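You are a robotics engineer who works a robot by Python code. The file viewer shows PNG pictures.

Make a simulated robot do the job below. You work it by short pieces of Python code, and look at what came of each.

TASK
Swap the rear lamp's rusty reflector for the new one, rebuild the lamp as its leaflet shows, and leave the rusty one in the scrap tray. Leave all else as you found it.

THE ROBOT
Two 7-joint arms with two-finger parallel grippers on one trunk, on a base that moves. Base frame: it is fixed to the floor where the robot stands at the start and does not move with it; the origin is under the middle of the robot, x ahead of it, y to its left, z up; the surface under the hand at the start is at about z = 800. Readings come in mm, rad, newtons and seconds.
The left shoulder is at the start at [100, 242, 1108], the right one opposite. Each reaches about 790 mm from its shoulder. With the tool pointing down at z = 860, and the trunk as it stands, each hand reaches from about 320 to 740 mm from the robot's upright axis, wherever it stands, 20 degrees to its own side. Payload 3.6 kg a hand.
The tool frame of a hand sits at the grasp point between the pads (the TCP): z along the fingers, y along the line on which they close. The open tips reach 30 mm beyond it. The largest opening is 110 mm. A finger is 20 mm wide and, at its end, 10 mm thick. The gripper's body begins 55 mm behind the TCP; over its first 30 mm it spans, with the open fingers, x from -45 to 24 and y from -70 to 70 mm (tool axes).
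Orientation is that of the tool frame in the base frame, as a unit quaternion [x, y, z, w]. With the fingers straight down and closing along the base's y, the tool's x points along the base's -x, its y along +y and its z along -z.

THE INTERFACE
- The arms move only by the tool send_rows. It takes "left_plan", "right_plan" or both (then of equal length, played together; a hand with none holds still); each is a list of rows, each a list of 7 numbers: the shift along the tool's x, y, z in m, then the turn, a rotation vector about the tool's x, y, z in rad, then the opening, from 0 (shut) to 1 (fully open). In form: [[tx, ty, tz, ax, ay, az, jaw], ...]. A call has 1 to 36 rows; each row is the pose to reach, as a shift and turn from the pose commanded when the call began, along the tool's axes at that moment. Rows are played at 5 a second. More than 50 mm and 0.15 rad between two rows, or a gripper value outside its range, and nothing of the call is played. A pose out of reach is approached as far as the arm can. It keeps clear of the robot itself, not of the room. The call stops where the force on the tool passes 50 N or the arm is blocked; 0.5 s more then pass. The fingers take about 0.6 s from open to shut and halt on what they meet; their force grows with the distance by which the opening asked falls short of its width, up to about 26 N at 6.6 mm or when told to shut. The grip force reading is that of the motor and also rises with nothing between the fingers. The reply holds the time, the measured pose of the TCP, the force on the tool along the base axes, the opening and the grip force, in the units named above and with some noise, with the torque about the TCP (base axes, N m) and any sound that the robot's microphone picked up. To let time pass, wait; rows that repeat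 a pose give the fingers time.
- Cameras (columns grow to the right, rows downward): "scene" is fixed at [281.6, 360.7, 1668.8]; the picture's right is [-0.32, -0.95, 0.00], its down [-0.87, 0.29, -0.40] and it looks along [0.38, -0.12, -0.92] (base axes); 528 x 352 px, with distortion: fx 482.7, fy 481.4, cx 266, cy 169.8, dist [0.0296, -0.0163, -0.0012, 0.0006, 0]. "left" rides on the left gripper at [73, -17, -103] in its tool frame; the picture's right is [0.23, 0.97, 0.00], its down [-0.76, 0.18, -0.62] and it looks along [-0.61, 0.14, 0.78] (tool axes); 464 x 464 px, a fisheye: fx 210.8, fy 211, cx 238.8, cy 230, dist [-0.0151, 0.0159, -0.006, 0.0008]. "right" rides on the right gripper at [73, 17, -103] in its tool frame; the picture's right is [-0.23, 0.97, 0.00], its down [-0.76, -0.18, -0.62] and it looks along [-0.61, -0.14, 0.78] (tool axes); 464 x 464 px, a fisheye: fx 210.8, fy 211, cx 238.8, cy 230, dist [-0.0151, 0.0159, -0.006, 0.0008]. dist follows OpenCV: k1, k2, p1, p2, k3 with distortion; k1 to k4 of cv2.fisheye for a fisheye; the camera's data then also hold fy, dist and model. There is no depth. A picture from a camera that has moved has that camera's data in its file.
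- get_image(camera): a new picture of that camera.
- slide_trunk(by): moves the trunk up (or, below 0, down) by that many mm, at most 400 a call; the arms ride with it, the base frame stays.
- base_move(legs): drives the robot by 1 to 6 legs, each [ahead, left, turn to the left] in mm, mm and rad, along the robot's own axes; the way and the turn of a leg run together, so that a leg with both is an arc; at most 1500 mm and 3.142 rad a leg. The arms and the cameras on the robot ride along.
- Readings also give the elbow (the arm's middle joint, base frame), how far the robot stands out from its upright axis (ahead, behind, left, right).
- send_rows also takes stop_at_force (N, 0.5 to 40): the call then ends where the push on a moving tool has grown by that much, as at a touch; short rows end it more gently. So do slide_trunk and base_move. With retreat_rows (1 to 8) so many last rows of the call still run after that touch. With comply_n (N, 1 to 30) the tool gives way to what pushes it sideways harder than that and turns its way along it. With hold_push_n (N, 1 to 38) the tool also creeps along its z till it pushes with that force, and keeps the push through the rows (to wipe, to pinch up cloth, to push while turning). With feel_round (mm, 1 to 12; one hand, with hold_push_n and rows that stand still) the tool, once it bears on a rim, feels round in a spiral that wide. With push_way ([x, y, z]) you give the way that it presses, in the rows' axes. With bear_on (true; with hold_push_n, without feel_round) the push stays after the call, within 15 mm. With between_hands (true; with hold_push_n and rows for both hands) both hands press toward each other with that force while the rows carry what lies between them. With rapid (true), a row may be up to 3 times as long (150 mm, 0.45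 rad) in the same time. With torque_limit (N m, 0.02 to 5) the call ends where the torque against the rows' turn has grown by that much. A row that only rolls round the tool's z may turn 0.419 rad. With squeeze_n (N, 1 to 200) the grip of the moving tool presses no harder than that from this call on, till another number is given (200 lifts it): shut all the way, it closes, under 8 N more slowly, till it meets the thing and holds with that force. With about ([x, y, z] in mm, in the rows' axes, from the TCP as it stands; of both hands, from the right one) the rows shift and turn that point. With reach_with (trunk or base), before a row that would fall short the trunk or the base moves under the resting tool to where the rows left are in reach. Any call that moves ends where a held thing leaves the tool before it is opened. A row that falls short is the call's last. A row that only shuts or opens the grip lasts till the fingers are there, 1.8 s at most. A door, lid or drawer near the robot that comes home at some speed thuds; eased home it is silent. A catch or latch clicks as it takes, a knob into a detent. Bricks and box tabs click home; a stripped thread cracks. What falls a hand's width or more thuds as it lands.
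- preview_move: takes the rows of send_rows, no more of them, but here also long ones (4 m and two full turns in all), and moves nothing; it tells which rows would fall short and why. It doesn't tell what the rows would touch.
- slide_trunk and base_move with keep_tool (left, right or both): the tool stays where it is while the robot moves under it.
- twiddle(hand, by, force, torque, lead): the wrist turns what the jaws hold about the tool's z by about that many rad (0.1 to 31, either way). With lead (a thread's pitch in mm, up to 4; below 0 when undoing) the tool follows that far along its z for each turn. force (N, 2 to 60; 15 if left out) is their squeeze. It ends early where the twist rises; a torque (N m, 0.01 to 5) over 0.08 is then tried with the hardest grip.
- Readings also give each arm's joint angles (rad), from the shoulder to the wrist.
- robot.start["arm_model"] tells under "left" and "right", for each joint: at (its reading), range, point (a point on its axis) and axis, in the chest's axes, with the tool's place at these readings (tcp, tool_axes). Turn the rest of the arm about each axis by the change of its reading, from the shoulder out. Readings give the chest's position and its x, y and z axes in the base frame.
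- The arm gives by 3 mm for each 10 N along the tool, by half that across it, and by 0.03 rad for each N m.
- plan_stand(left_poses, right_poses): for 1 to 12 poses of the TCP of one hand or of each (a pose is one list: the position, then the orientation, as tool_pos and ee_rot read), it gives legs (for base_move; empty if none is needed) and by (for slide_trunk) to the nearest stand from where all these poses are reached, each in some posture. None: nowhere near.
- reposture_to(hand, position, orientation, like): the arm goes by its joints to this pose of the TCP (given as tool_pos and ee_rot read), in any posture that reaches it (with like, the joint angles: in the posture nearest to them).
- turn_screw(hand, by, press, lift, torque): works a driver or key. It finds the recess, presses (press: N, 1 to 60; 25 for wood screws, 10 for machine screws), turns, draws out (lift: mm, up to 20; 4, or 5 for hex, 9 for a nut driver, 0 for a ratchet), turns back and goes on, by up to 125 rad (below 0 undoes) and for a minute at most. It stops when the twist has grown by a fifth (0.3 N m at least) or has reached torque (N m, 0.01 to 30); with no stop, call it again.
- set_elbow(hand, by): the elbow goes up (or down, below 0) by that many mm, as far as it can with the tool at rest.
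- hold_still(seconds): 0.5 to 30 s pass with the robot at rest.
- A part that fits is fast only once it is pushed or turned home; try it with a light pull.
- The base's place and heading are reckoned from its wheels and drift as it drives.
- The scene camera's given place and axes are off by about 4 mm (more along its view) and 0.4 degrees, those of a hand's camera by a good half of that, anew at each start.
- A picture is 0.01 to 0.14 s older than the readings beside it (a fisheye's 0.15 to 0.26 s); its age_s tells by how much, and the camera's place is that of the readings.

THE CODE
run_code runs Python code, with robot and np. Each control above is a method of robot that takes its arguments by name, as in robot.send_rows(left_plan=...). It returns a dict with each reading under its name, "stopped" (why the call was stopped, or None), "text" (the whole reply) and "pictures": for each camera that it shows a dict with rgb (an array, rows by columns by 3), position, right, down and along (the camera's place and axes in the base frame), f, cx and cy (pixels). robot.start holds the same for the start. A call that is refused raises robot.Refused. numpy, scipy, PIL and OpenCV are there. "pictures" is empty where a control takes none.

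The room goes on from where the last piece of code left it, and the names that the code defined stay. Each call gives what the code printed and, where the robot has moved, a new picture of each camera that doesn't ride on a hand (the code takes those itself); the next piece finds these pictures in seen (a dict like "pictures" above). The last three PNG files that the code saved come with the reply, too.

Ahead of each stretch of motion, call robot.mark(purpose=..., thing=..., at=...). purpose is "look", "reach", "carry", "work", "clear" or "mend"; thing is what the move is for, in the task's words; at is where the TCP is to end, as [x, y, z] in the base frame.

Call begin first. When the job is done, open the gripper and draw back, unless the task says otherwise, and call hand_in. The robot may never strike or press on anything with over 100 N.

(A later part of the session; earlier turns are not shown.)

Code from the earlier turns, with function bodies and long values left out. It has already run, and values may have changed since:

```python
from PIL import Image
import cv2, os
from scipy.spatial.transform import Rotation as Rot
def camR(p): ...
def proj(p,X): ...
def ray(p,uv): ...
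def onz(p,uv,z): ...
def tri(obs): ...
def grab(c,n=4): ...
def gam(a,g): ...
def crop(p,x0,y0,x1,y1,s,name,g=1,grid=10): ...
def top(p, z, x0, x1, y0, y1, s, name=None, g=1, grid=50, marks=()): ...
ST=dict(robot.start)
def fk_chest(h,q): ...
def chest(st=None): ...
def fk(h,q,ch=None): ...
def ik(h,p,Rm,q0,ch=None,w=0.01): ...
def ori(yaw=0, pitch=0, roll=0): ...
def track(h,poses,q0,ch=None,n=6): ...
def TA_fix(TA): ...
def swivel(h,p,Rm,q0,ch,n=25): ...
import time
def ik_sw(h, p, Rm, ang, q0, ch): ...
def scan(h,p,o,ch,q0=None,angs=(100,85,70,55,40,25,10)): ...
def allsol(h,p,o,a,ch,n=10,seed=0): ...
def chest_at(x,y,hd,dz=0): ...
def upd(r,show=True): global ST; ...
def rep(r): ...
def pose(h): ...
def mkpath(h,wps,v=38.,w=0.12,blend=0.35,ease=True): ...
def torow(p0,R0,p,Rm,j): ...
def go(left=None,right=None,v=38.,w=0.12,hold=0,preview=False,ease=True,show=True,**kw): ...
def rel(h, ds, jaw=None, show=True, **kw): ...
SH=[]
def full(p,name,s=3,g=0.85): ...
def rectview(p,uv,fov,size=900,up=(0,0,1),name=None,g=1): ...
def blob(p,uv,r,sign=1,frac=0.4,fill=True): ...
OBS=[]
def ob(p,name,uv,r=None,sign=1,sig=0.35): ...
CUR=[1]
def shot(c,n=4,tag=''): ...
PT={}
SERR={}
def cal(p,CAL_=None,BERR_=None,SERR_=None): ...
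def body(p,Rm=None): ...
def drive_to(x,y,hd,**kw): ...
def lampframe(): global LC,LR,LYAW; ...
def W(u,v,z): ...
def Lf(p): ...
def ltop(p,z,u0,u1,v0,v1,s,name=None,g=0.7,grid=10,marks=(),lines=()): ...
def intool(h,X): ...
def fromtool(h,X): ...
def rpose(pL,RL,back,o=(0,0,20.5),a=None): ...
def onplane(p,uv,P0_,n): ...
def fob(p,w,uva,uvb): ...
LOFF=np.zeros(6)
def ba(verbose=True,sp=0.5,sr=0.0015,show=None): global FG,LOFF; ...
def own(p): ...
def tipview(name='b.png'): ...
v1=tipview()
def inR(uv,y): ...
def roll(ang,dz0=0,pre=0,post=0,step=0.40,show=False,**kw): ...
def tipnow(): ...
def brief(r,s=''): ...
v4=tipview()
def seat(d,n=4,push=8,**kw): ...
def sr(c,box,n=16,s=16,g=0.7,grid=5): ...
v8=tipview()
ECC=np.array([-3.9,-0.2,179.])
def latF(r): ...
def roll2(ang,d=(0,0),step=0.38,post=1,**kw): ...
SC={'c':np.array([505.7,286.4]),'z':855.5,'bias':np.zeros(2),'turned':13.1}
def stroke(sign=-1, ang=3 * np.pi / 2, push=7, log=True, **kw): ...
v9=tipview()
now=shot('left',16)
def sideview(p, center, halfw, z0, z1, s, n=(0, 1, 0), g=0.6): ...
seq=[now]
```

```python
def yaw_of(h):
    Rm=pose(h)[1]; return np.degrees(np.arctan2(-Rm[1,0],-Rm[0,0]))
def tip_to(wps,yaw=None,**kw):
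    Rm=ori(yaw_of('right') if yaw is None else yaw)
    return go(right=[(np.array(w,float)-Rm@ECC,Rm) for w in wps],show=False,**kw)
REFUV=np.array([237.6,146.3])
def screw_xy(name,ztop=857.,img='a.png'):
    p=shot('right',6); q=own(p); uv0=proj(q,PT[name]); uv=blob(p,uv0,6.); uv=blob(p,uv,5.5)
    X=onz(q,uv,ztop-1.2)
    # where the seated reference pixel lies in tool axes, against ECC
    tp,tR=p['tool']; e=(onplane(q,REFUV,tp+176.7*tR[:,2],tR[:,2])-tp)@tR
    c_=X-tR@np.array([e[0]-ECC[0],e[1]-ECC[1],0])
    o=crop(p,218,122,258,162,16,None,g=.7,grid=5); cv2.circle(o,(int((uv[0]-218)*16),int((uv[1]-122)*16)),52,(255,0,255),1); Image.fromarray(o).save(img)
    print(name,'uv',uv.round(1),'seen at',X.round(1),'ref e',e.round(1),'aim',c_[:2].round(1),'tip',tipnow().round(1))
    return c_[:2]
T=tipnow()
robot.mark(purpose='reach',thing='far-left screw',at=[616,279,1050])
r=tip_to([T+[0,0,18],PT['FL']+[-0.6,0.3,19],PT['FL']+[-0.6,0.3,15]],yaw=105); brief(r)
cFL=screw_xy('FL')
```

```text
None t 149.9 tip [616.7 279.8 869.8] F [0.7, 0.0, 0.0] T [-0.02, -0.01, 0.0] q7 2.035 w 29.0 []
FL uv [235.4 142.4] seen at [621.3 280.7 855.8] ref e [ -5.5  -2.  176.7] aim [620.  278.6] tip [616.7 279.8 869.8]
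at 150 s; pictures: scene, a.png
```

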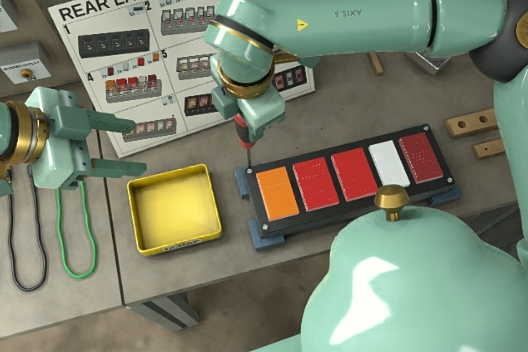

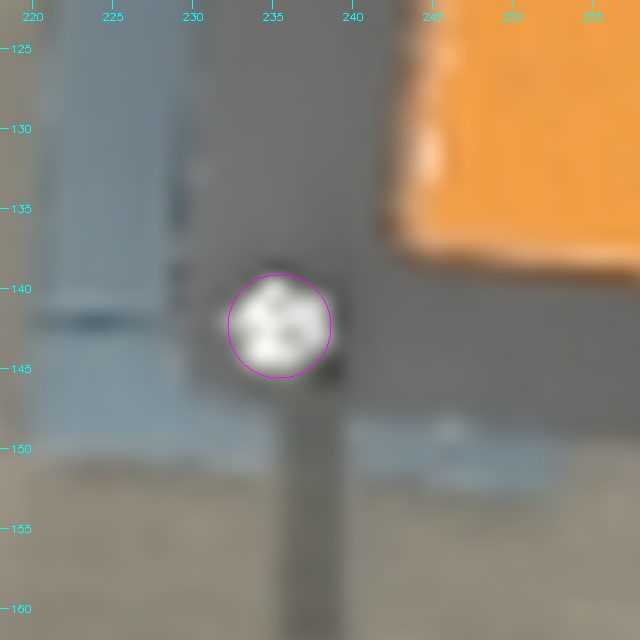

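```python
ps_=[robot.get_image(camera='right')['pictures']['right'] for i in range(8)]
for p in ps_: print(p['position'],p['right'],p['along'])
print(ST['right_tool_pos'],ST['right_ee_rot'])
# camera in tool axes over all shots
for h in ['right','left']:
    A=[];B=[]
    for p in SH:
        if p['cam']==h:
            tp,tR=p['tool']; A.append((p['position']-tp)@tR); B.append(camR(p)@tR)
    M=Rot.from_matrix(B).mean(); print(h,np.mean(A,0).round(2),np.std(A,0).round(2),(Rot.from_matrix(B)*M.inv()).as_rotvec().std(0).round(4)); print(M.as_matrix().round(4))
    globals()['MOUNT_'+h]=(np.mean(A,0),M.as_matrix())
```

```text
[ 620.   201.1 1151.7] [-0.9994 -0.0339 -0.0037] [-0.0184  0.6265 -0.7793]
[ 620.   201.1 1151.7] [-0.9994 -0.0339 -0.0037] [-0.0184  0.6265 -0.7793]
[ 620.   201.1 1151.7] [-0.9994 -0.0339 -0.0037] [-0.0184  0.6265 -0.7793]
[ 620.   201.1 1151.7] [-0.9994 -0.0339 -0.0037] [-0.0184  0.6265 -0.7793]
[ 620.   201.1 1151.7] [-0.9994 -0.0339 -0.0037] [-0.0184  0.6265 -0.7793]
[ 620.   201.1 1151.7] [-0.9994 -0.0339 -0.0037] [-0.0184  0.6265 -0.7793]
[ 620.   201.1 1151.7] [-0.9994 -0.0339 -0.0037] [-0.0184  0.6265 -0.7793]
[ 620.   201.1 1151.7] [-0.9994 -0.0339 -0.0037] [-0.0184  0.6265 -0.7793]
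[616.9, 275.1, 1048.8] [0.794, -0.607, 0.0, -0.003]
right [  72.84   17.38 -103.45] [0.91 0.82 0.74] [0.0011 0.0012 0.0014]
[[-2.270e-01  9.739e-01  1.000e-04]
 [-7.619e-01 -1.775e-01 -6.229e-01]
 [-6.066e-01 -1.414e-01  7.823e-01]]
left [  73.7   -18.44 -103.09] [0.34 0.71 0.35] [0.0007 0.0011 0.0012]
[[ 0.2265  0.974   0.0014]
 [-0.7613  0.1779 -0.6235]
 [-0.6076  0.1401  0.7818]]
at 150 s; pictures: none, as the robot has not moved
```

```python
def orth(M): u,s,vt=np.linalg.svd(M); return u@vt
MNT={'right':(np.array([73.4,17.3,-103.45]),orth(np.array([[-0.227,0.9739,0],[-0.7618,-0.1775,-0.623],[-0.6068,-0.1414,0.7822]]))),
     'left':(np.array([73.4,-17.3,-103.45]),orth(np.array([[0.227,0.9739,0],[-0.7618,0.1775,-0.623],[-0.6068,0.1414,0.7822]])))}
def tool_from(p,h):
    t,M=MNT[h]; tR=camR(p).T@M; return p['position']-tR@t,tR
for p in SH:
    if p['cam']!='scene': p['tool']=tool_from(p,p['cam'])
def fresh(h):
    p=robot.get_image(camera=h)['pictures'][h]; tp,tR=tool_from(p,h)
    ST[h+'_tool_pos']=tp.round(2).tolist(); ST[h+'_ee_rot']=Rot.from_matrix(tR).as_quat().tolist(); return tp,tR
def shot(c,n=4,tag=''):
    p=grab(c,n); p['cam']=c; p['tag']=tag; p['stand']=CUR[0]; p['i']=len(SH); SH.append(p)
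    if c!='scene':
        p['tool']=tool_from(p,c); ST[c+'_tool_pos']=p['tool'][0].round(2).tolist(); ST[c+'_ee_rot']=Rot.from_matrix(p['tool'][1]).as_quat().tolist()
        if c=='left': SERR[p['i']]=LOFF.copy()
    return p
OBS[:]=[o for o in OBS if not (o[0]==v1[2]['i'])]
ba(show=['NL','FL','FR','NR','s1'])
for nm,v in [('v8',v8[0]),('v9',v9[0])]:
    tp,tR=v['tool']; print(nm,(tp+tR@ECC).round(1),((onplane(own(v),REFUV,tp+176.7*tR[:,2],tR[:,2])-tp)@tR).round(1),onplane(own(v),REFUV,tp+176.7*tR[:,2],tR[:,2]).round(1))
cFL=screw_xy('FL')
```

```text
left [ 1.19  2.46 -3.77] [-2.5 -0.5  1.2]
right [ 2.24 -0.75  0.16] [-0.4 -3.8  2.2]
scene [-2.97  2.17 -1.18] [-4.8  6.   1.2]
loff [-0.1  0.3  0.5] [-2.2 -0.2  1.5] finger [ 9.5 30.   1.2]
base {0: array([-0.5,  2.3, -0.6]), 1: array([ 0.3, -0.6,  1.5])} cost 36.9 95
FL [615.  279.7 856.6] [0.7 0.6 1.1]
FR [593.6 -64.5 856.5] [1.1 1.  1.3]
NL [505.3 286.7 855.6] [0.6 0.6 1.1]
NR [483.7 -58.  856.5] [0.9 1.  1.3]
s1 [655.6 169.2 800.9] [0.8 0.8 1. ]
v8 [504.5 287.4 854.4] [ -3.1  -0.7 176.7] [505.2 288.1 856.6]
v9 [505.8 287.  856.8] [ -3.1  -0.7 176.7] [505.2 286.3 859.1]
FL uv [235.4 142.4] seen at [621.7 279.8 855.8] ref e [ -3.1  -0.7 176.7] aim [621.1 280.5] tip [617.8 281.7 869.6]
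at 150 s; pictures: a.png
```

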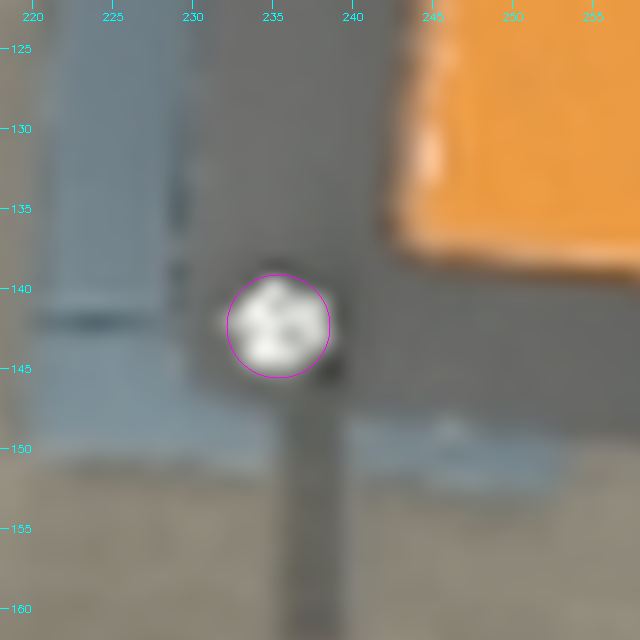

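```python
a=shot('right');b=shot('scene');c_=shot('left'); T=tipnow(); print(T,ST['chest position'],ST['robot x, y, heading'],ST['right_joint angles'])
out=[]
for p in (b,c_):
    u=proj(cal(p),T); s_=proj(cal(p),PT['FL']); print(p['cam'],'tip',u.round(1),'screw',s_.round(1)); u=u.round().astype(int); out.append(crop(p,u[0]-20,u[1]-22,u[0]+20,u[1]+22,16,None,g=.7,grid=5))
Image.fromarray(np.hstack(out)).save('a.png')
print({n:proj(own(a),PT[n]).round(1) for n in ['NL','FL','s1']})
full(a,'b.png')
```

```text
[617.7975833  281.67172378 869.62899346] [212.4, 249.8, 1110.0] [127.5, 248.9, 0.0] [2.271, 0.105, -1.754, 1.463, -1.656, 1.81, 2.035]
scene tip [247.5 166.8] screw [249.3 170.7]
left tip [254.  107.7] screw [253.2 102.9]
{'NL': array([313.4, 152.7]), 'FL': array([240.2, 142.6]), 's1': array([215.8,  68.8])}
at 150 s; pictures: a.png, b.png
```

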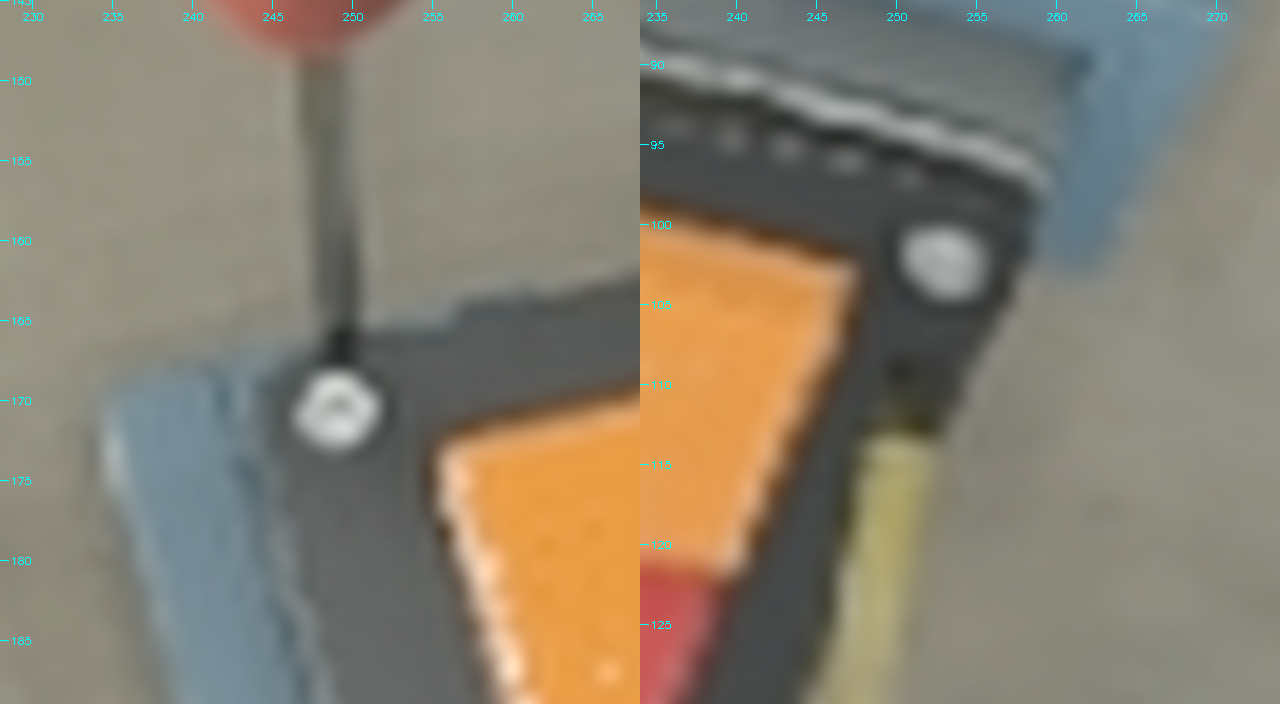

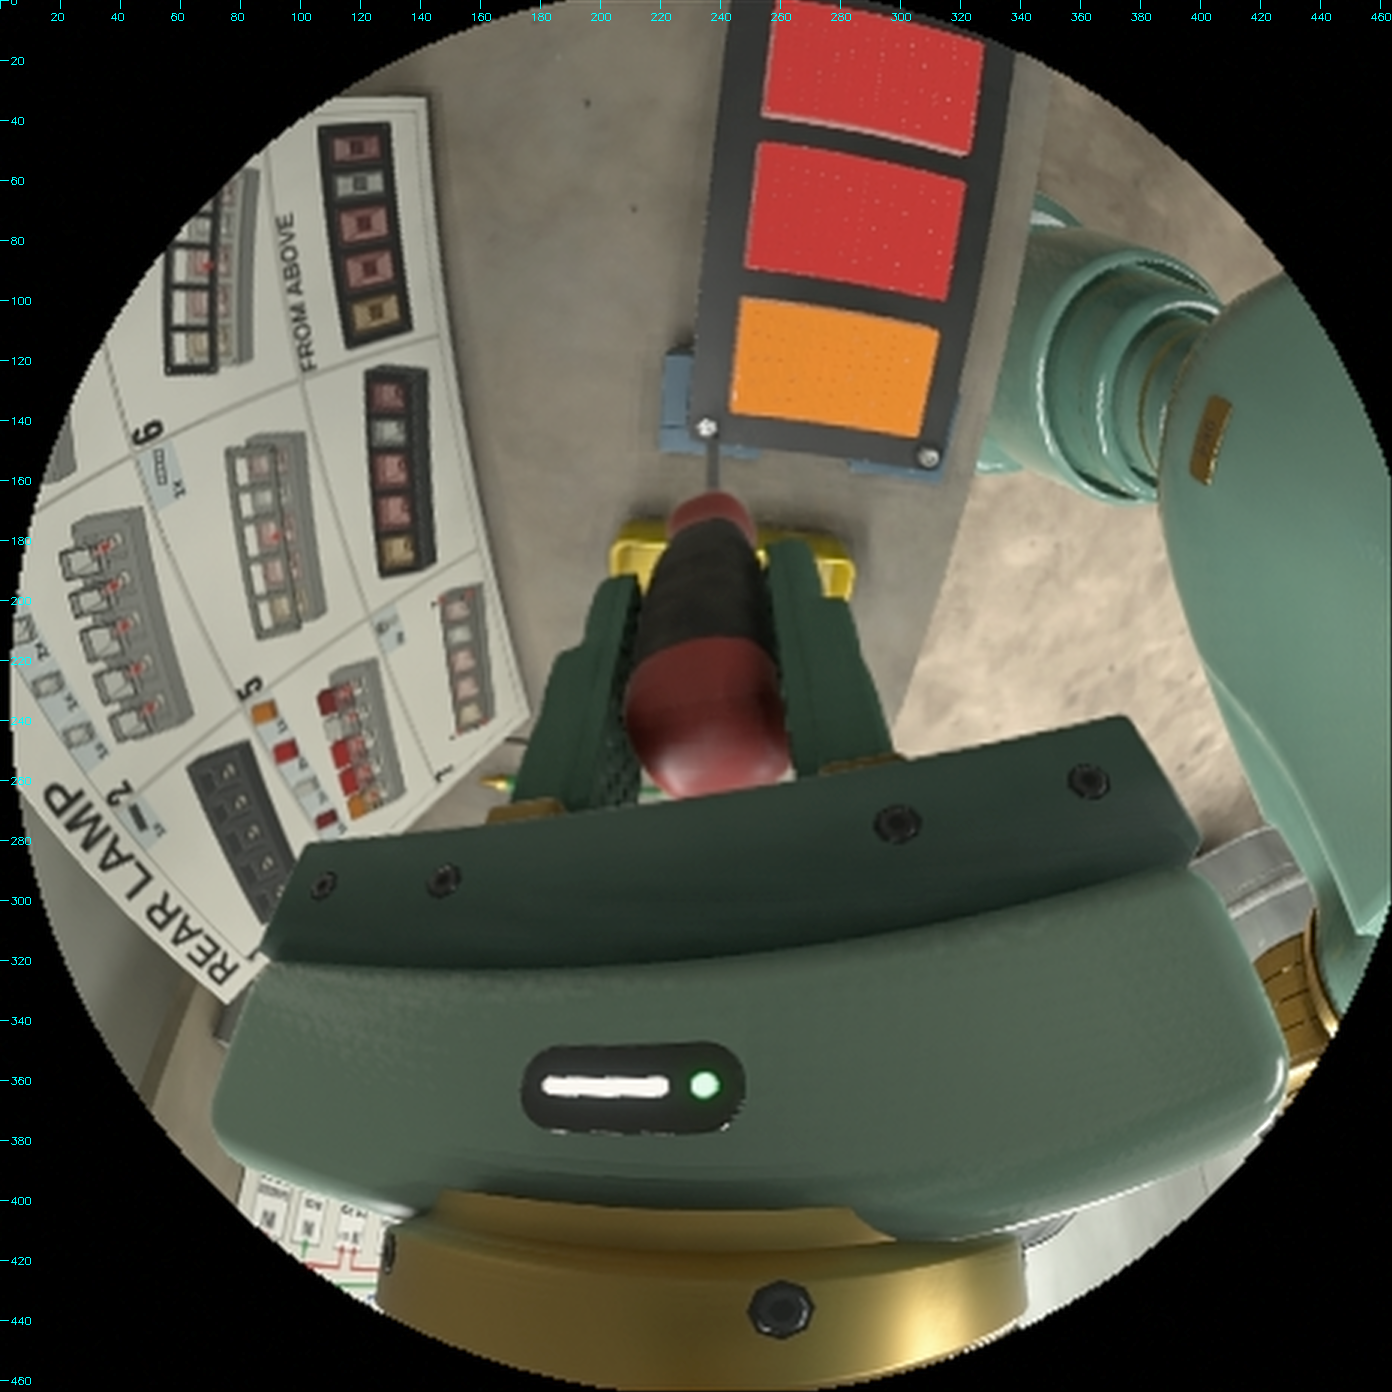

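```python
_shot2=shot
def shot(c,n=4,tag=''):
    time.sleep(0.5); return _shot2(c,n,tag)
def disc_fit(p,uv0,rad=3.25,rng=3.5,mask_tip=True):
    g=p['rgb'].astype(np.float32).min(2); s=6; a=np.arange(-10*s,10*s+1)/s; U,V=np.meshgrid(uv0[0]+a,uv0[1]+a)
    I=cv2.remap(g,U.astype(np.float32),V.astype(np.float32),cv2.INTER_CUBIC); bg=np.percentile(I,30); I=np.clip((I-bg)/45,0,1)
    ok=~((np.abs(U-237.9)<2.6)&(V>144.0)) if mask_tip else np.ones_like(I,bool)
    best=(-1e9,)
    for du in np.arange(-rng,rng+.01,1/6):
        for dv in np.arange(-rng,rng+.01,1/6):
            rr=np.hypot(U-uv0[0]-du,V-uv0[1]-dv); i=ok&(rr<rad)&(rr>rad-1.5); o=ok&(rr>=rad)&(rr<rad+1.0)
            sc=(I[i]-.4).sum()-(I[o]).sum()*1.0
            if sc>best[0]: best=(sc,du,dv)
    return np.array(uv0)+best[1:]
def offset(ztop,img='a.png',show=True):
    p=shot('right',4); q=own(p); tp,tR=p['tool']; h=(tp[2]-(ztop-1.2))
    e=(onplane(q,REFUV,tp+176.7*tR[:,2],tR[:,2])-tp)@tR; ref=tp+tR@e
    uv0=proj(q,[ref[0],ref[1],ztop-1.2]); uv=disc_fit(p,uv0,3.3*280/(h+103)); X=onz(q,uv,ztop-1.2); d=(X-ref)[:2]
    o=crop(p,222,128,254,160,14,None,g=.7,grid=5); cv2.circle(o,(int((uv[0]-222)*14),int((uv[1]-128)*14)),46,(255,0,255),1)
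    IMS.append(o); Image.fromarray(np.hstack(IMS[-3:])).save(img)
    if show: print('  uv',uv.round(1),'offset',d.round(1),'tip',tipnow().round(1))
    return d
IMS=[]
r=rel('right',[[3.3,-1.2,-3],[3.3,-1.2,-8.5],[3.3,-1.2,-8.5]],show=False); brief(r)
d=offset(857.2)
```

```text
None t 150.5 tip [620.2 279.3 861.2] F [0.5, 0.1, -1.3] T [0.01, -0.01, 0.01] q7 2.039 w 29.0 []
  uv [241.2 144.6] offset [-4.8 -0.4] tip [619.5 280.7 861.4]
at 151 s; pictures: scene, a.png
```

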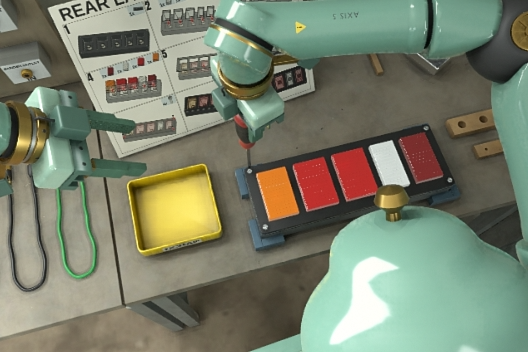

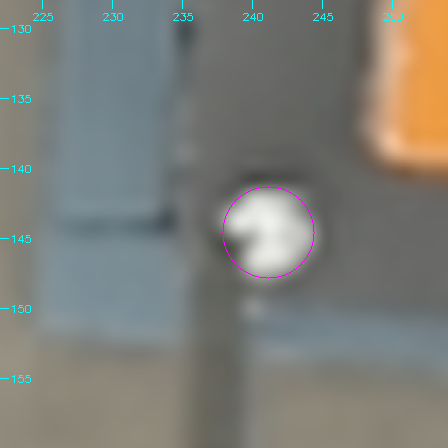

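```python
LASTHOLD=[0]
def settle():
    if ST['time_s']!=LASTHOLD[0]:
        upd(robot.hold_still(seconds=0.5),False); LASTHOLD[0]=ST['time_s']
def shot(c,n=4,tag=''):
    settle(); return _shot2(c,n,tag)
robot.mark(purpose='mend',thing='far-left screw',at=[615,278,1040])
r=rel('right',[[d[0],d[1],0]],show=False); brief(r); settle(); print(tipnow())
d=offset(857.2)
```

```text
None t 151.1 tip [614.  280.2 861.4] F [-0.5, -0.4, -1.5] T [0.0, 0.0, -0.01] q7 2.059 w 29.0 []
[613.92272073 279.86958856 861.41839895]
  uv [236.8 145.4] offset [1.1 0.5] tip [613.1 278.6 860. ]
at 152 s; pictures: scene, a.png
```

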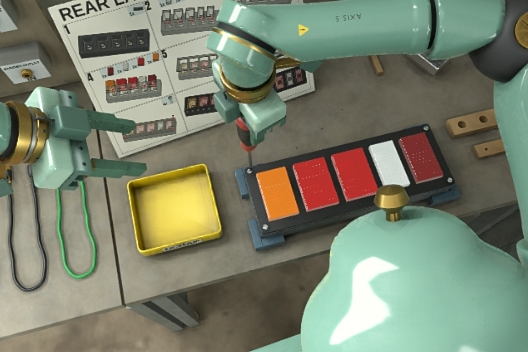

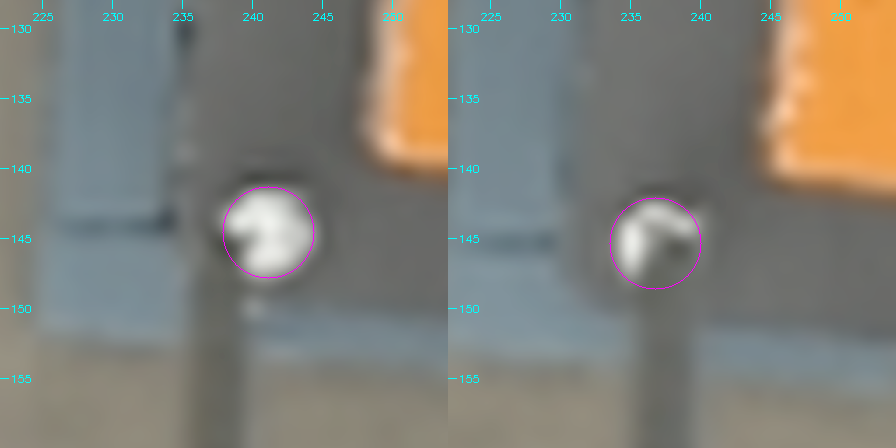

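```python
for i in range(4):
    r=upd(robot.hold_still(seconds=0.5),False); LASTHOLD[0]=ST['time_s']; a=pose('right'); p=robot.get_image(camera='right')['pictures']['right']; b=tool_from(p,'right')
    print(r['time_s'],a[0],b[0].round(1),(Rot.from_matrix(b[1]@a[1].T).as_rotvec()*1000).round(1),p['age_s'],r['right_joint angles'],r['chest position'],r['robot x, y, heading'], disc_fit(p,[237.,145.4],rng=1.5).round(1))
```

```text
152.1 [ 614.   275.3 1040.4] [ 613.6  273.7 1038.9] [ 1.7  1.8 -2.4] 0.255 [2.257, 0.113, -1.756, 1.487, -1.663, 1.792, 2.059] [212.7, 251.4, 1110.1] [127.5, 249.0, 0.0] [236.8 145.6]
152.6 [ 614.   275.3 1040.4] [ 613.6  273.7 1038.9] [ 1.7  1.8 -2.4] 0.233 [2.257, 0.113, -1.756, 1.487, -1.663, 1.792, 2.059] [212.7, 251.4, 1110.1] [127.5, 249.0, 0.0] [236.8 145.6]
153.2 [ 614.   275.3 1040.4] [ 613.6  273.7 1038.9] [ 1.7  1.8 -2.5] 0.243 [2.257, 0.113, -1.756, 1.487, -1.663, 1.792, 2.059] [212.7, 251.4, 1110.1] [127.5, 249.0, 0.0] [236.8 145.4]
153.7 [ 614.   275.3 1040.4] [ 613.6  273.7 1038.9] [ 1.7  1.8 -2.5] 0.254 [2.257, 0.113, -1.756, 1.487, -1.663, 1.792, 2.059] [212.7, 251.4, 1110.1] [127.5, 249.0, 0.0] [236.8 145.4]
at 154 s; pictures: scene
```

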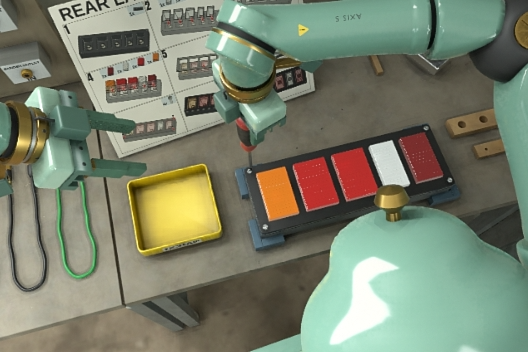

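```python
robot.mark(purpose='work',thing='far-left screw',at=[615,276,1034])
r=seat([0.9,0.4],5,push=10); brief(r); print(latF(r))
r=roll(-1.5,step=0.15,post=1,hold_push_n=12); brief(r); print(latF(r))
d=offset(857.2)
```

```text
None t 154.8 tip [615.6 280.3 855.9] F [-1.4, 0.4, 9.7] T [0.24, 0.12, -0.01] q7 2.068 w 29.0 []
[-0.64749437  0.9788479 ]
 None t 157.3 tip [614.7 279.4 855.1] F [-2.0, -1.4, 10.4] T [-0.13, 0.25, -0.03] q7 0.559 w 29.0 []
[-1.16406876 -0.77807475]
  uv [237.1 145. ] offset [1.5 0.6] tip [614.3 279.5 855.3]
at 158 s; pictures: scene, a.png
```

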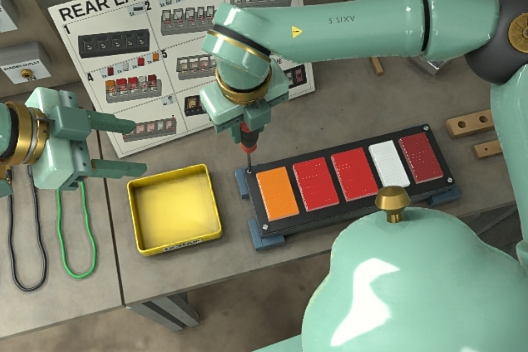

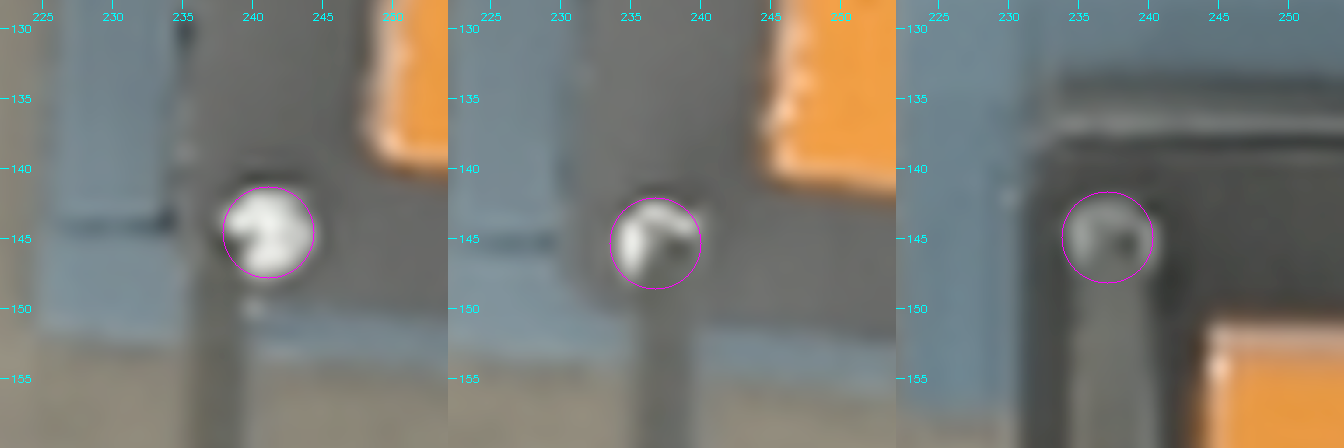

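```python
def learn_seated(w=0.6):
    global REFUV,ECC
    p=_shot2('right',3); SH.pop(); q=own(p); tp,tR=p['tool']; uv=disc_fit(p,REFUV,rng=2.0)
    REFUV=(1-w)*REFUV+w*uv; e=(onplane(q,REFUV,tp+176.7*tR[:,2],tR[:,2])-tp)@tR; ECC=np.array([e[0]-0.3,e[1]+0.3,179.])
    o=crop(p,222,128,254,160,14,None,g=.7,grid=5); cv2.circle(o,(int((uv[0]-222)*14),int((uv[1]-128)*14)),46,(0,255,0),1); IMS.append(o)
    return uv
def stroke(sign=-1,ang=3*np.pi/2,push=7,back=True,**kw):
    if back:
        r=roll(-sign*ang,dz0=-8.5,pre=1,post=0)
        if r['stopped']: brief(r,'back'); return False
    for k in range(3):
        d=offset(SC['z']+3.0,show=False); SH.pop(); a=tipnow(); dr=SC['c']-a[:2]
        dd=0.75*d+0.25*dr if np.linalg.norm(d-dr)<2.5 else d
        r=seat(dd,4,push=push); b=tipnow(); f=latF(r)
        print(' hang',a.round(1),'vis',d.round(1),'read',dr.round(1),'-> seat',b.round(1),'Fz',r['right_contact_force'][2],'lat',f.round(1))
        if b[2]<SC['z']+1.9: break
        r=rel('right',[[0,0,5]],show=False)
    else: return False
    r=roll(sign*ang,step=0.38,post=1,hold_push_n=push,**kw); e=tipnow(); f2=latF(r); uv=learn_seated()
    SC['turned']+=ang; SC['z']=0.5*(e[2]+SC['z']-sign*0.5); SC['c']=0.6*SC['c']+0.4*tipnow()[:2]
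    print('   end',e.round(1),'Tz',r['right_ft_torque'][2],'lat',f2.round(1),'uv',uv.round(1),'q7',r['right_joint angles'][6],'turned',round(SC['turned'],1),'t',r['time_s'],r['stopped'])
    return not r['stopped']
learn_seated(1.0); print(REFUV,ECC)
r=rel('right',[[-1.0,-0.7,0]],show=False,hold_push_n=10)
r=roll(-2.9,step=0.3,post=1,hold_push_n=9); brief(r); print(latF(r),learn_seated())
SC={'c':tipnow()[:2],'z':855.0,'turned':4.4}
seq=[shot('left',8)]
for i in range(3):
    ok=stroke(); seq.append(_shot2('left',8))
    if not ok: break
Image.fromarray(np.hstack([sideview(p,[615,280],12,830,885,12) for p in seq])).save('b.png')
```

```text
[237.1        144.96666667] [ -1.34061785  -0.56374457 179.        ]
 None t 160.8 tip [615.4 279.5 856.5] F [-2.0, -0.8, 8.2] T [-0.18, 0.3, -0.03] q7 -2.33 w 29.0 []
[-1.70445198 -1.02644514] [238.26666667 145.13333333]
 hang [616.5 281.8 860.6] vis [-1.8 -0.5] read [-1.6 -1.5] -> seat [616.1 280.7 858.8] Fz 5.4 lat [0.3 0.3]
 hang [615.5 280.9 859.2] vis [-0.1 -1.2] read [-0.6 -0.6] -> seat [615.5 278.9 856.6] Fz 5.5 lat [-0.4 -0.2]
   end [614.3 280.9 855.7] Tz -0.02 lat [-0.3  0.2] uv [238.5 145.2] q7 -2.323 turned 9.1 t 171.2 None
 hang [615.3 279.9 860.2] vis [-0.4  0.4] read [0.1 0.6] -> seat [615.3 279.2 856. ] Fz 7.4 lat [-0.5 -0.6]
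   end [615.7 280.5 857.4] Tz -0.03 lat [-0.1 -0.3] uv [238.5 145.2] q7 -2.309 turned 13.8 t 178.9 None
 hang [616.3 280.9 860.3] vis [-0.7 -0. ] read [-0.6 -0.9] -> seat [614.5 280.7 856.9] Fz 8.2 lat [-0.3 -0.3]
   end [616.8 281.  857.4] Tz 0.0 lat [ 0.2 -0.2] uv [238.4 145.2] q7 -2.307 turned 18.5 t 186.5 None
at 187 s; pictures: scene, a.png, b.png
```

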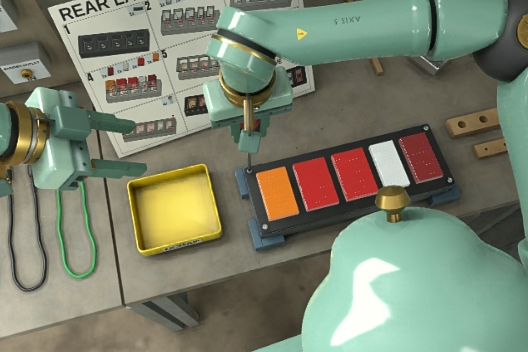

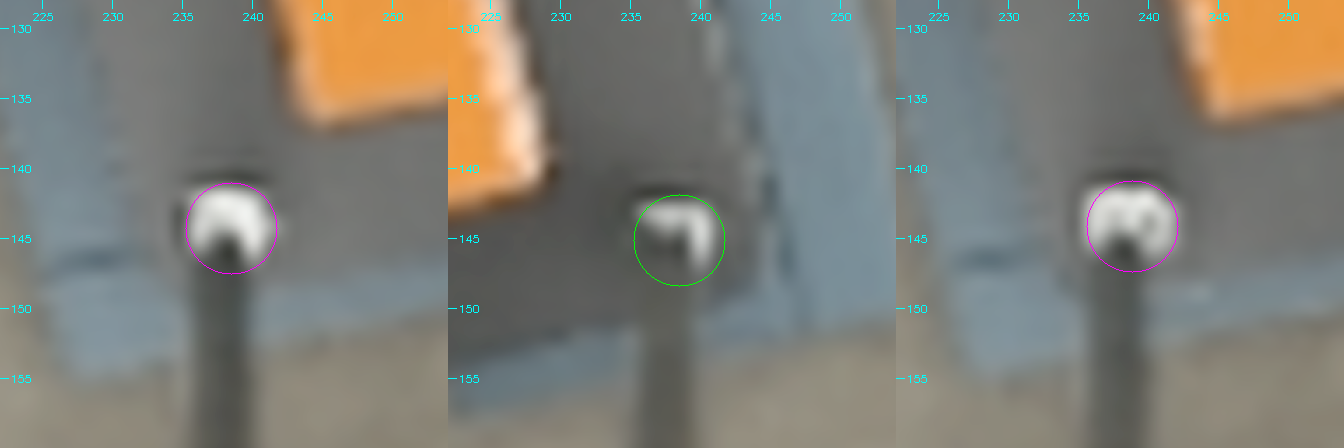

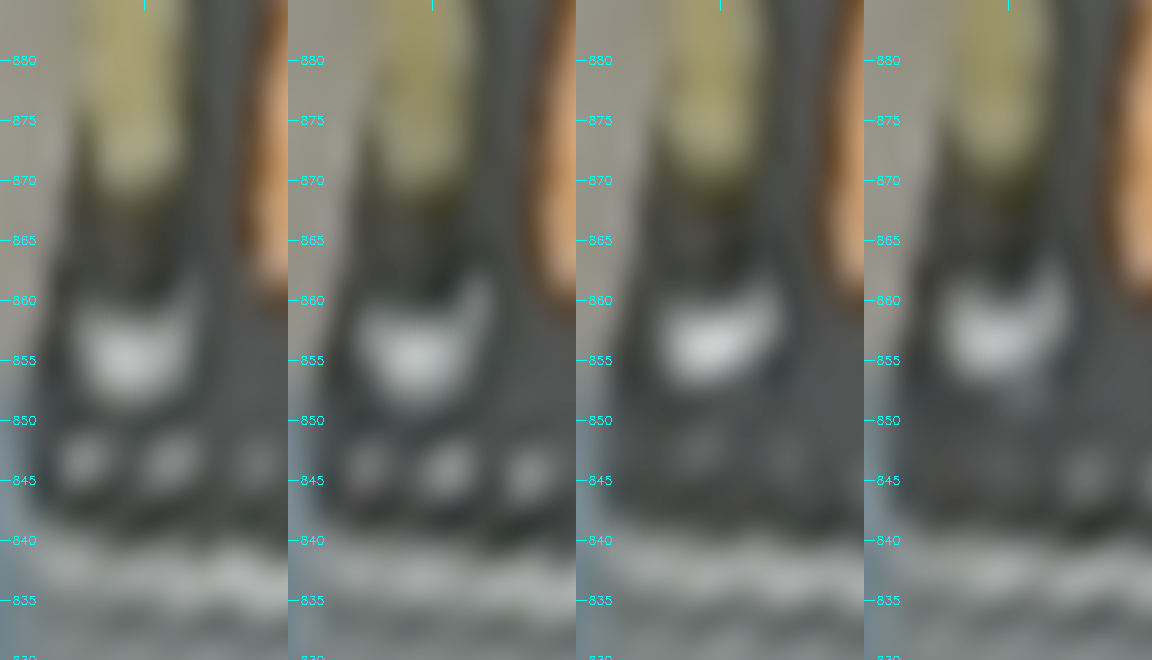

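```python
def learn_seated(w=0.5):
    global REFUV,ECC
    p=_shot2('right',3); SH.pop(); q=own(p); tp,tR=p['tool']; uv=disc_fit(p,REFUV,rng=2.0)
    REFUV=np.array([237.8,(1-w)*REFUV[1]+w*uv[1]]); e=(onplane(q,REFUV,tp+176.7*tR[:,2],tR[:,2])-tp)@tR; ECC=np.array([e[0]-0.3,e[1]+0.3,179.])
    return uv
import inspect
_roll=roll
def roll(ang,dz0=0,**kw): return _roll(ang,dz0=dz0-(1.5 if dz0<-8 else 0),**kw)
learn_seated()
for i in range(3):
    ok=stroke(); seq.append(_shot2('left',8))
    if not ok: break
Image.fromarray(np.hstack([sideview(p,[615,280],9,835,880,12) for p in seq])).save('b.png')
```

```text
hang [614.9 279.3 863.3] vis [1.  0.2] read [1.3 0.6] -> seat [616.6 280.2 856.2] Fz 8.0 lat [-0.7 -0.6]
   end [614.8 281.  856.3] Tz -0.03 lat [-0.3  0.1] uv [238.5 145. ] q7 -2.318 turned 23.2 t 194.1 None
 hang [615.2 279.6 864.3] vis [0.1 0.2] read [0.6 0.1] -> seat [615.9 279.2 857.7] Fz 7.6 lat [-0.4 -0.5]
   end [616.6 281.  857.4] Tz 0.02 lat [-0.3 -0. ] uv [238.5 144.9] q7 -2.309 turned 28.0 t 201.6 None
 hang [615.8 280.1 864.7] vis [ 0.9 -0. ] read [ 0.1 -0.5] -> seat [617.3 279.2 857.7] Fz 7.0 lat [-0.6 -0.3]
   end [614.6 280.3 856.9] Tz 0.03 lat [-0.6 -0.6] uv [238.5 145. ] q7 -2.323 turned 32.7 t 209.5 None
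at 210 s; pictures: scene, a.png, b.png
```

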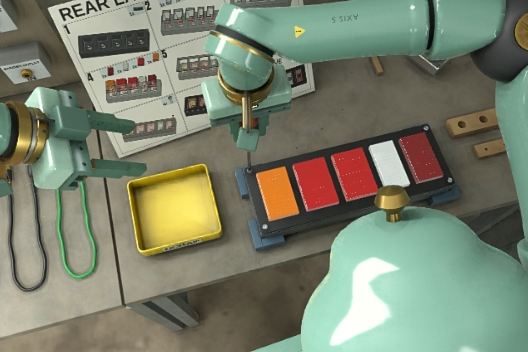

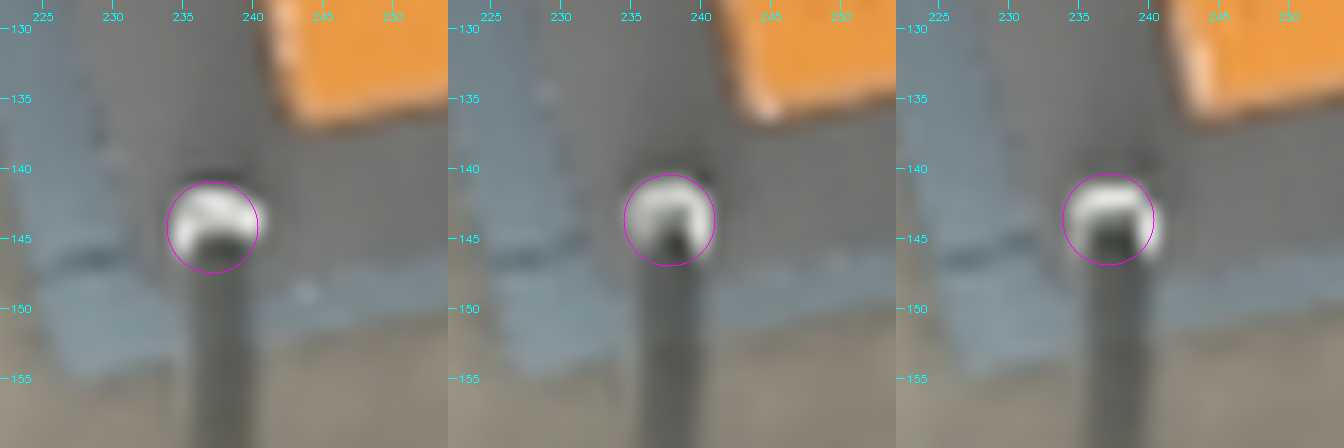

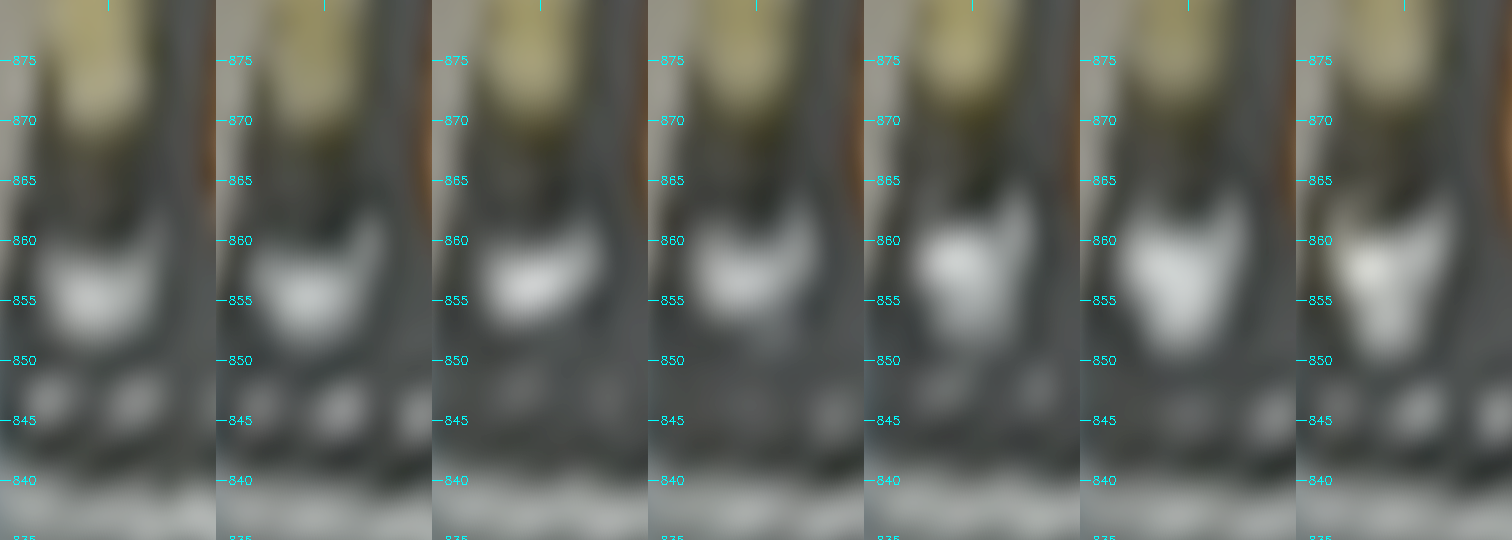

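```python
def next_screw(name,dyaw,ztop=857.4,wind=3*np.pi/2,label=''):
    robot.mark(purpose='reach',thing=label,at=(PT[name]+[0,0,184]).round().tolist())
    r=_roll(wind,dz0=-24,pre=1,post=0)
    T=tipnow(); tg=np.r_[PT[name][:2],ztop+4.5]
    r=tip_to([[tg[0],tg[1],T[2]-2],tg],yaw=yaw_of('right')+dyaw); brief(r); print(r['right_elbow'])
    return offset(ztop)
d=next_screw('FR',-33,label='far-right screw')
```

```text
None t 215.6 tip [596.4 -65.3 860.6] F [-0.3, 0.1, -1.0] T [-0.01, 0.06, 0.0] q7 2.347 w 29.0 []
[368.8, -251.6, 1213.2]
  uv [238.3 144.5] offset [0.3 1.2] tip [594.6 -65.3 860.2]
at 216 s; pictures: scene, a.png
```

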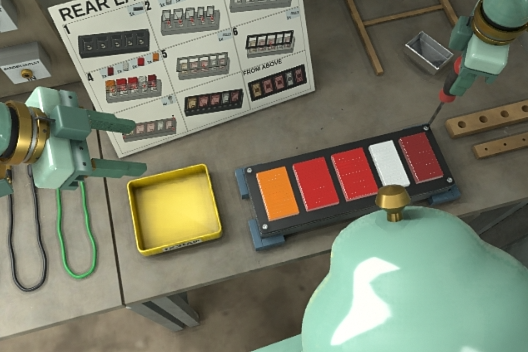

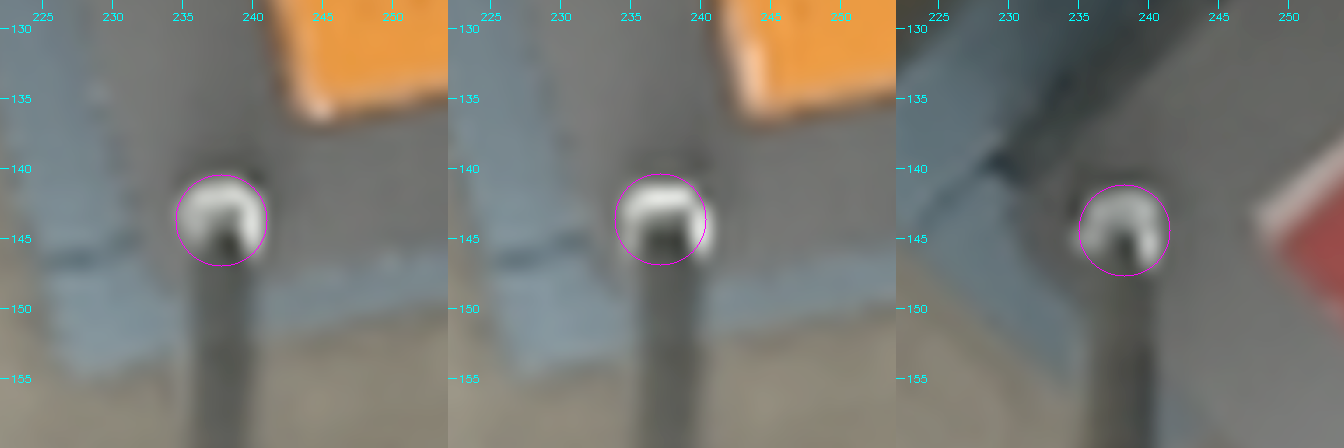

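```python
def first_stroke(d,sign=-1):
    global SC
    r=seat(d,5,push=10); brief(r); print(latF(r))
    r=roll(sign*1.6,step=0.2,post=0,hold_push_n=11); brief(r); f=latF(r); print(f)
    return r,f
robot.mark(purpose='work',thing='far-right screw',at=[594,-65,1034])
r,f=first_stroke(d*0.6)
d=offset(857.4)
```

```text
None t 217.3 tip [594.7 -63.8 856.1] F [-0.1, 0.0, 8.6] T [-0.04, 0.03, -0.02] q7 2.361 w 29.0 []
[-0.21475699 -0.30340322]
 None t 219.4 tip [594.  -64.1 855. ] F [-1.3, -1.4, 10.5] T [-0.2, 0.05, 0.0] q7 0.78 w 29.0 []
[-0.19185857 -1.0879818 ]
  uv [237.1 144.6] offset [0.8 0.4] tip [593.9 -65.1 855.1]
at 220 s; pictures: scene, a.png
```

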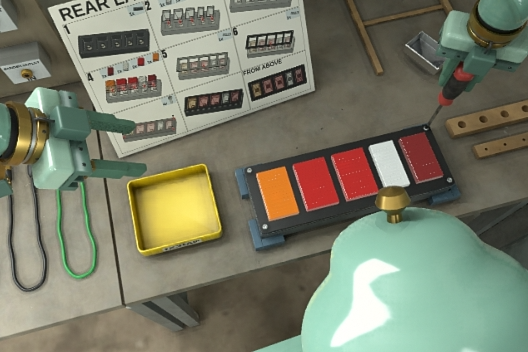

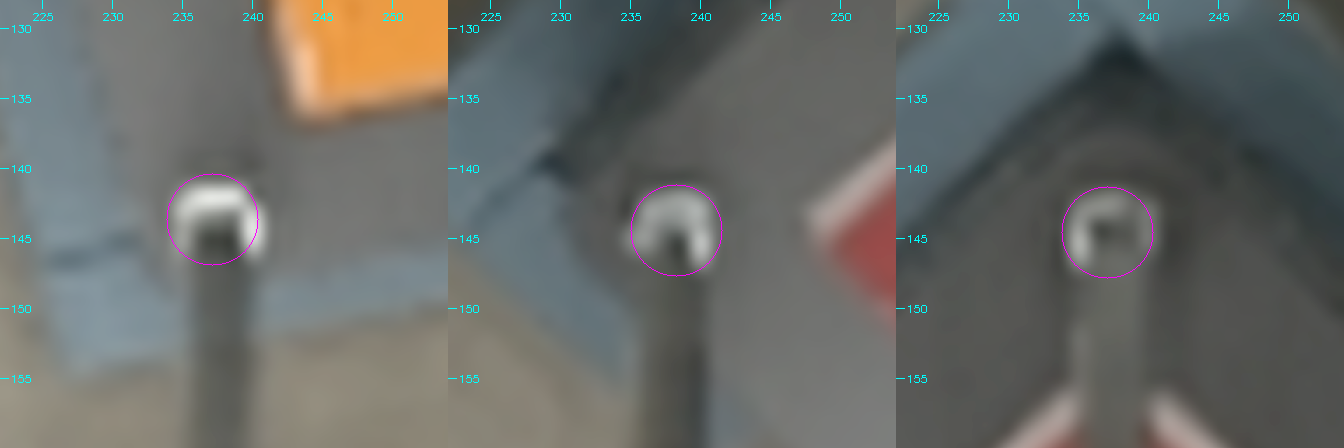

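```python
def undo_rest(n=5):
    global SC
    r=roll(-3.1,step=0.38,post=1,hold_push_n=8); brief(r); print(latF(r),learn_seated())
    SC={'c':tipnow()[:2],'z':855.3,'turned':4.7}
    for i in range(n):
        if not stroke(): return False
    return True
ok=undo_rest(); print(ok,ST['right_elbow'])
```

```text
None t 222.3 tip [595.7 -65.8 855.9] F [0.4, -0.6, 5.7] T [-0.25, 0.0, -0.02] q7 -2.307 w 29.0 []
[-0.07993826 -1.3640637 ] [237.8        143.83333333]
 hang [594.5 -63.2 861.5] vis [ 0.5 -1.7] read [-0.8 -2.1] -> seat [594.7 -65.1 856.2] Fz 9.1 lat [-0.3  0.1]
   end [594.  -64.  856.1] Tz 0.03 lat [-0.3  0.1] uv [238.  143.8] q7 -2.34 turned 9.4 t 230.1 None
 hang [592.8 -64.6 862.6] vis [ 1.1 -0.2] read [ 0.6 -0.5] -> seat [595.  -64.9 855.4] Fz 9.3 lat [-1.1 -0.7]
   end [593.6 -64.8 858. ] Tz -0.01 lat [-0.5  0.2] uv [237.6 143.9] q7 -2.356 turned 14.1 t 237.7 None
 hang [594.8 -64.7 863.7] vis [-0.6 -0.5] read [-1.4 -0.4] -> seat [593.9 -65.6 857.4] Fz 9.6 lat [-0.6 -0.4]
   end [593.5 -64.  856.6] Tz 0.0 lat [-0.1  0.1] uv [237.8 143.8] q7 -2.368 turned 18.8 t 245.4 None
 hang [593.6 -64.2 864.5] vis [ 0.7 -0. ] read [-0.2 -0.7] -> seat [594.5 -64.5 857.4] Fz 5.4 lat [-0.6 -0.4]
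   end [594.9 -63.6 858.1] Tz 0.06 lat [-0.1  0.5] uv [238.1 143.4] q7 -2.384 turned 23.5 t 253.3 None
 hang [594.8 -63.5 864.9] vis [ 0.1 -0.5] read [-0.9 -0.9] -> seat [594.3 -65.2 858. ] Fz 8.5 lat [-0.4 -0.7]
   end [594.5 -64.3 857.9] Tz 0.0 lat [-0.3  0.3] uv [237.6 143.3] q7 -2.395 turned 28.3 t 261.0 None
True [378.4, -255.3, 1180.6]
at 261 s; pictures: scene, a.png
```

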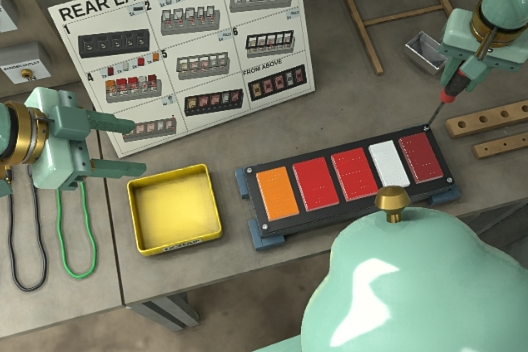

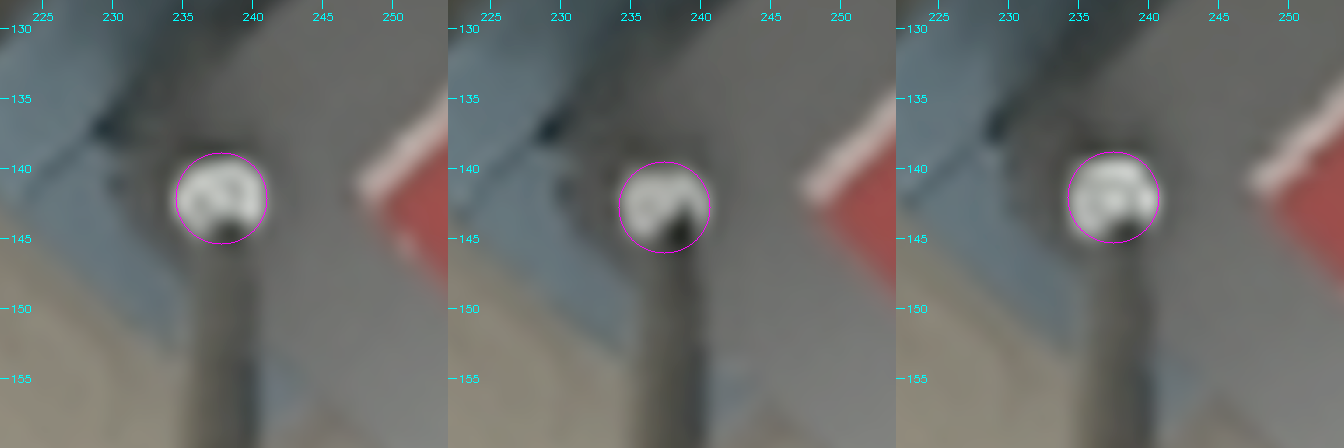

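```python
d=next_screw('NR',8,label='near-right screw')
if np.linalg.norm(d)<3.5:
    robot.mark(purpose='work',thing='near-right screw',at=[484,-58,1034])
    r,f=first_stroke(d*0.85); d=offset(857.4); print(r['right_elbow'],r['stands out'])
```

```text
None t 265.5 tip [483.5 -55.9 862.7] F [-0.6, 0.8, -0.8] T [-0.01, -0.03, -0.03] q7 2.218 w 29.0 []
[341.1, -282.7, 1125.5]
  uv [236.7 142.1] offset [ 1.2 -1.1] tip [483.2 -57.3 861.8]
 None t 267.1 tip [483.8 -59.1 856.7] F [-0.4, -0.2, 10.6] T [-0.18, 0.08, -0.04] q7 2.227 w 29.0 []
[-0.35652766 -0.93549587]
 None t 269.2 tip [484.1 -59.2 854.5] F [-0.3, -1.3, 9.8] T [-0.26, 0.09, -0.03] q7 0.668 w 29.0 []
[-0.47245881 -1.34709569]
  uv [237.  143.5] offset [0.5 1. ] tip [483.6 -57.2 854.9]
[331.9, -287.1, 1132.4] [524.0, 295.0, 561.0, 603.0]
at 270 s; pictures: scene, a.png
```

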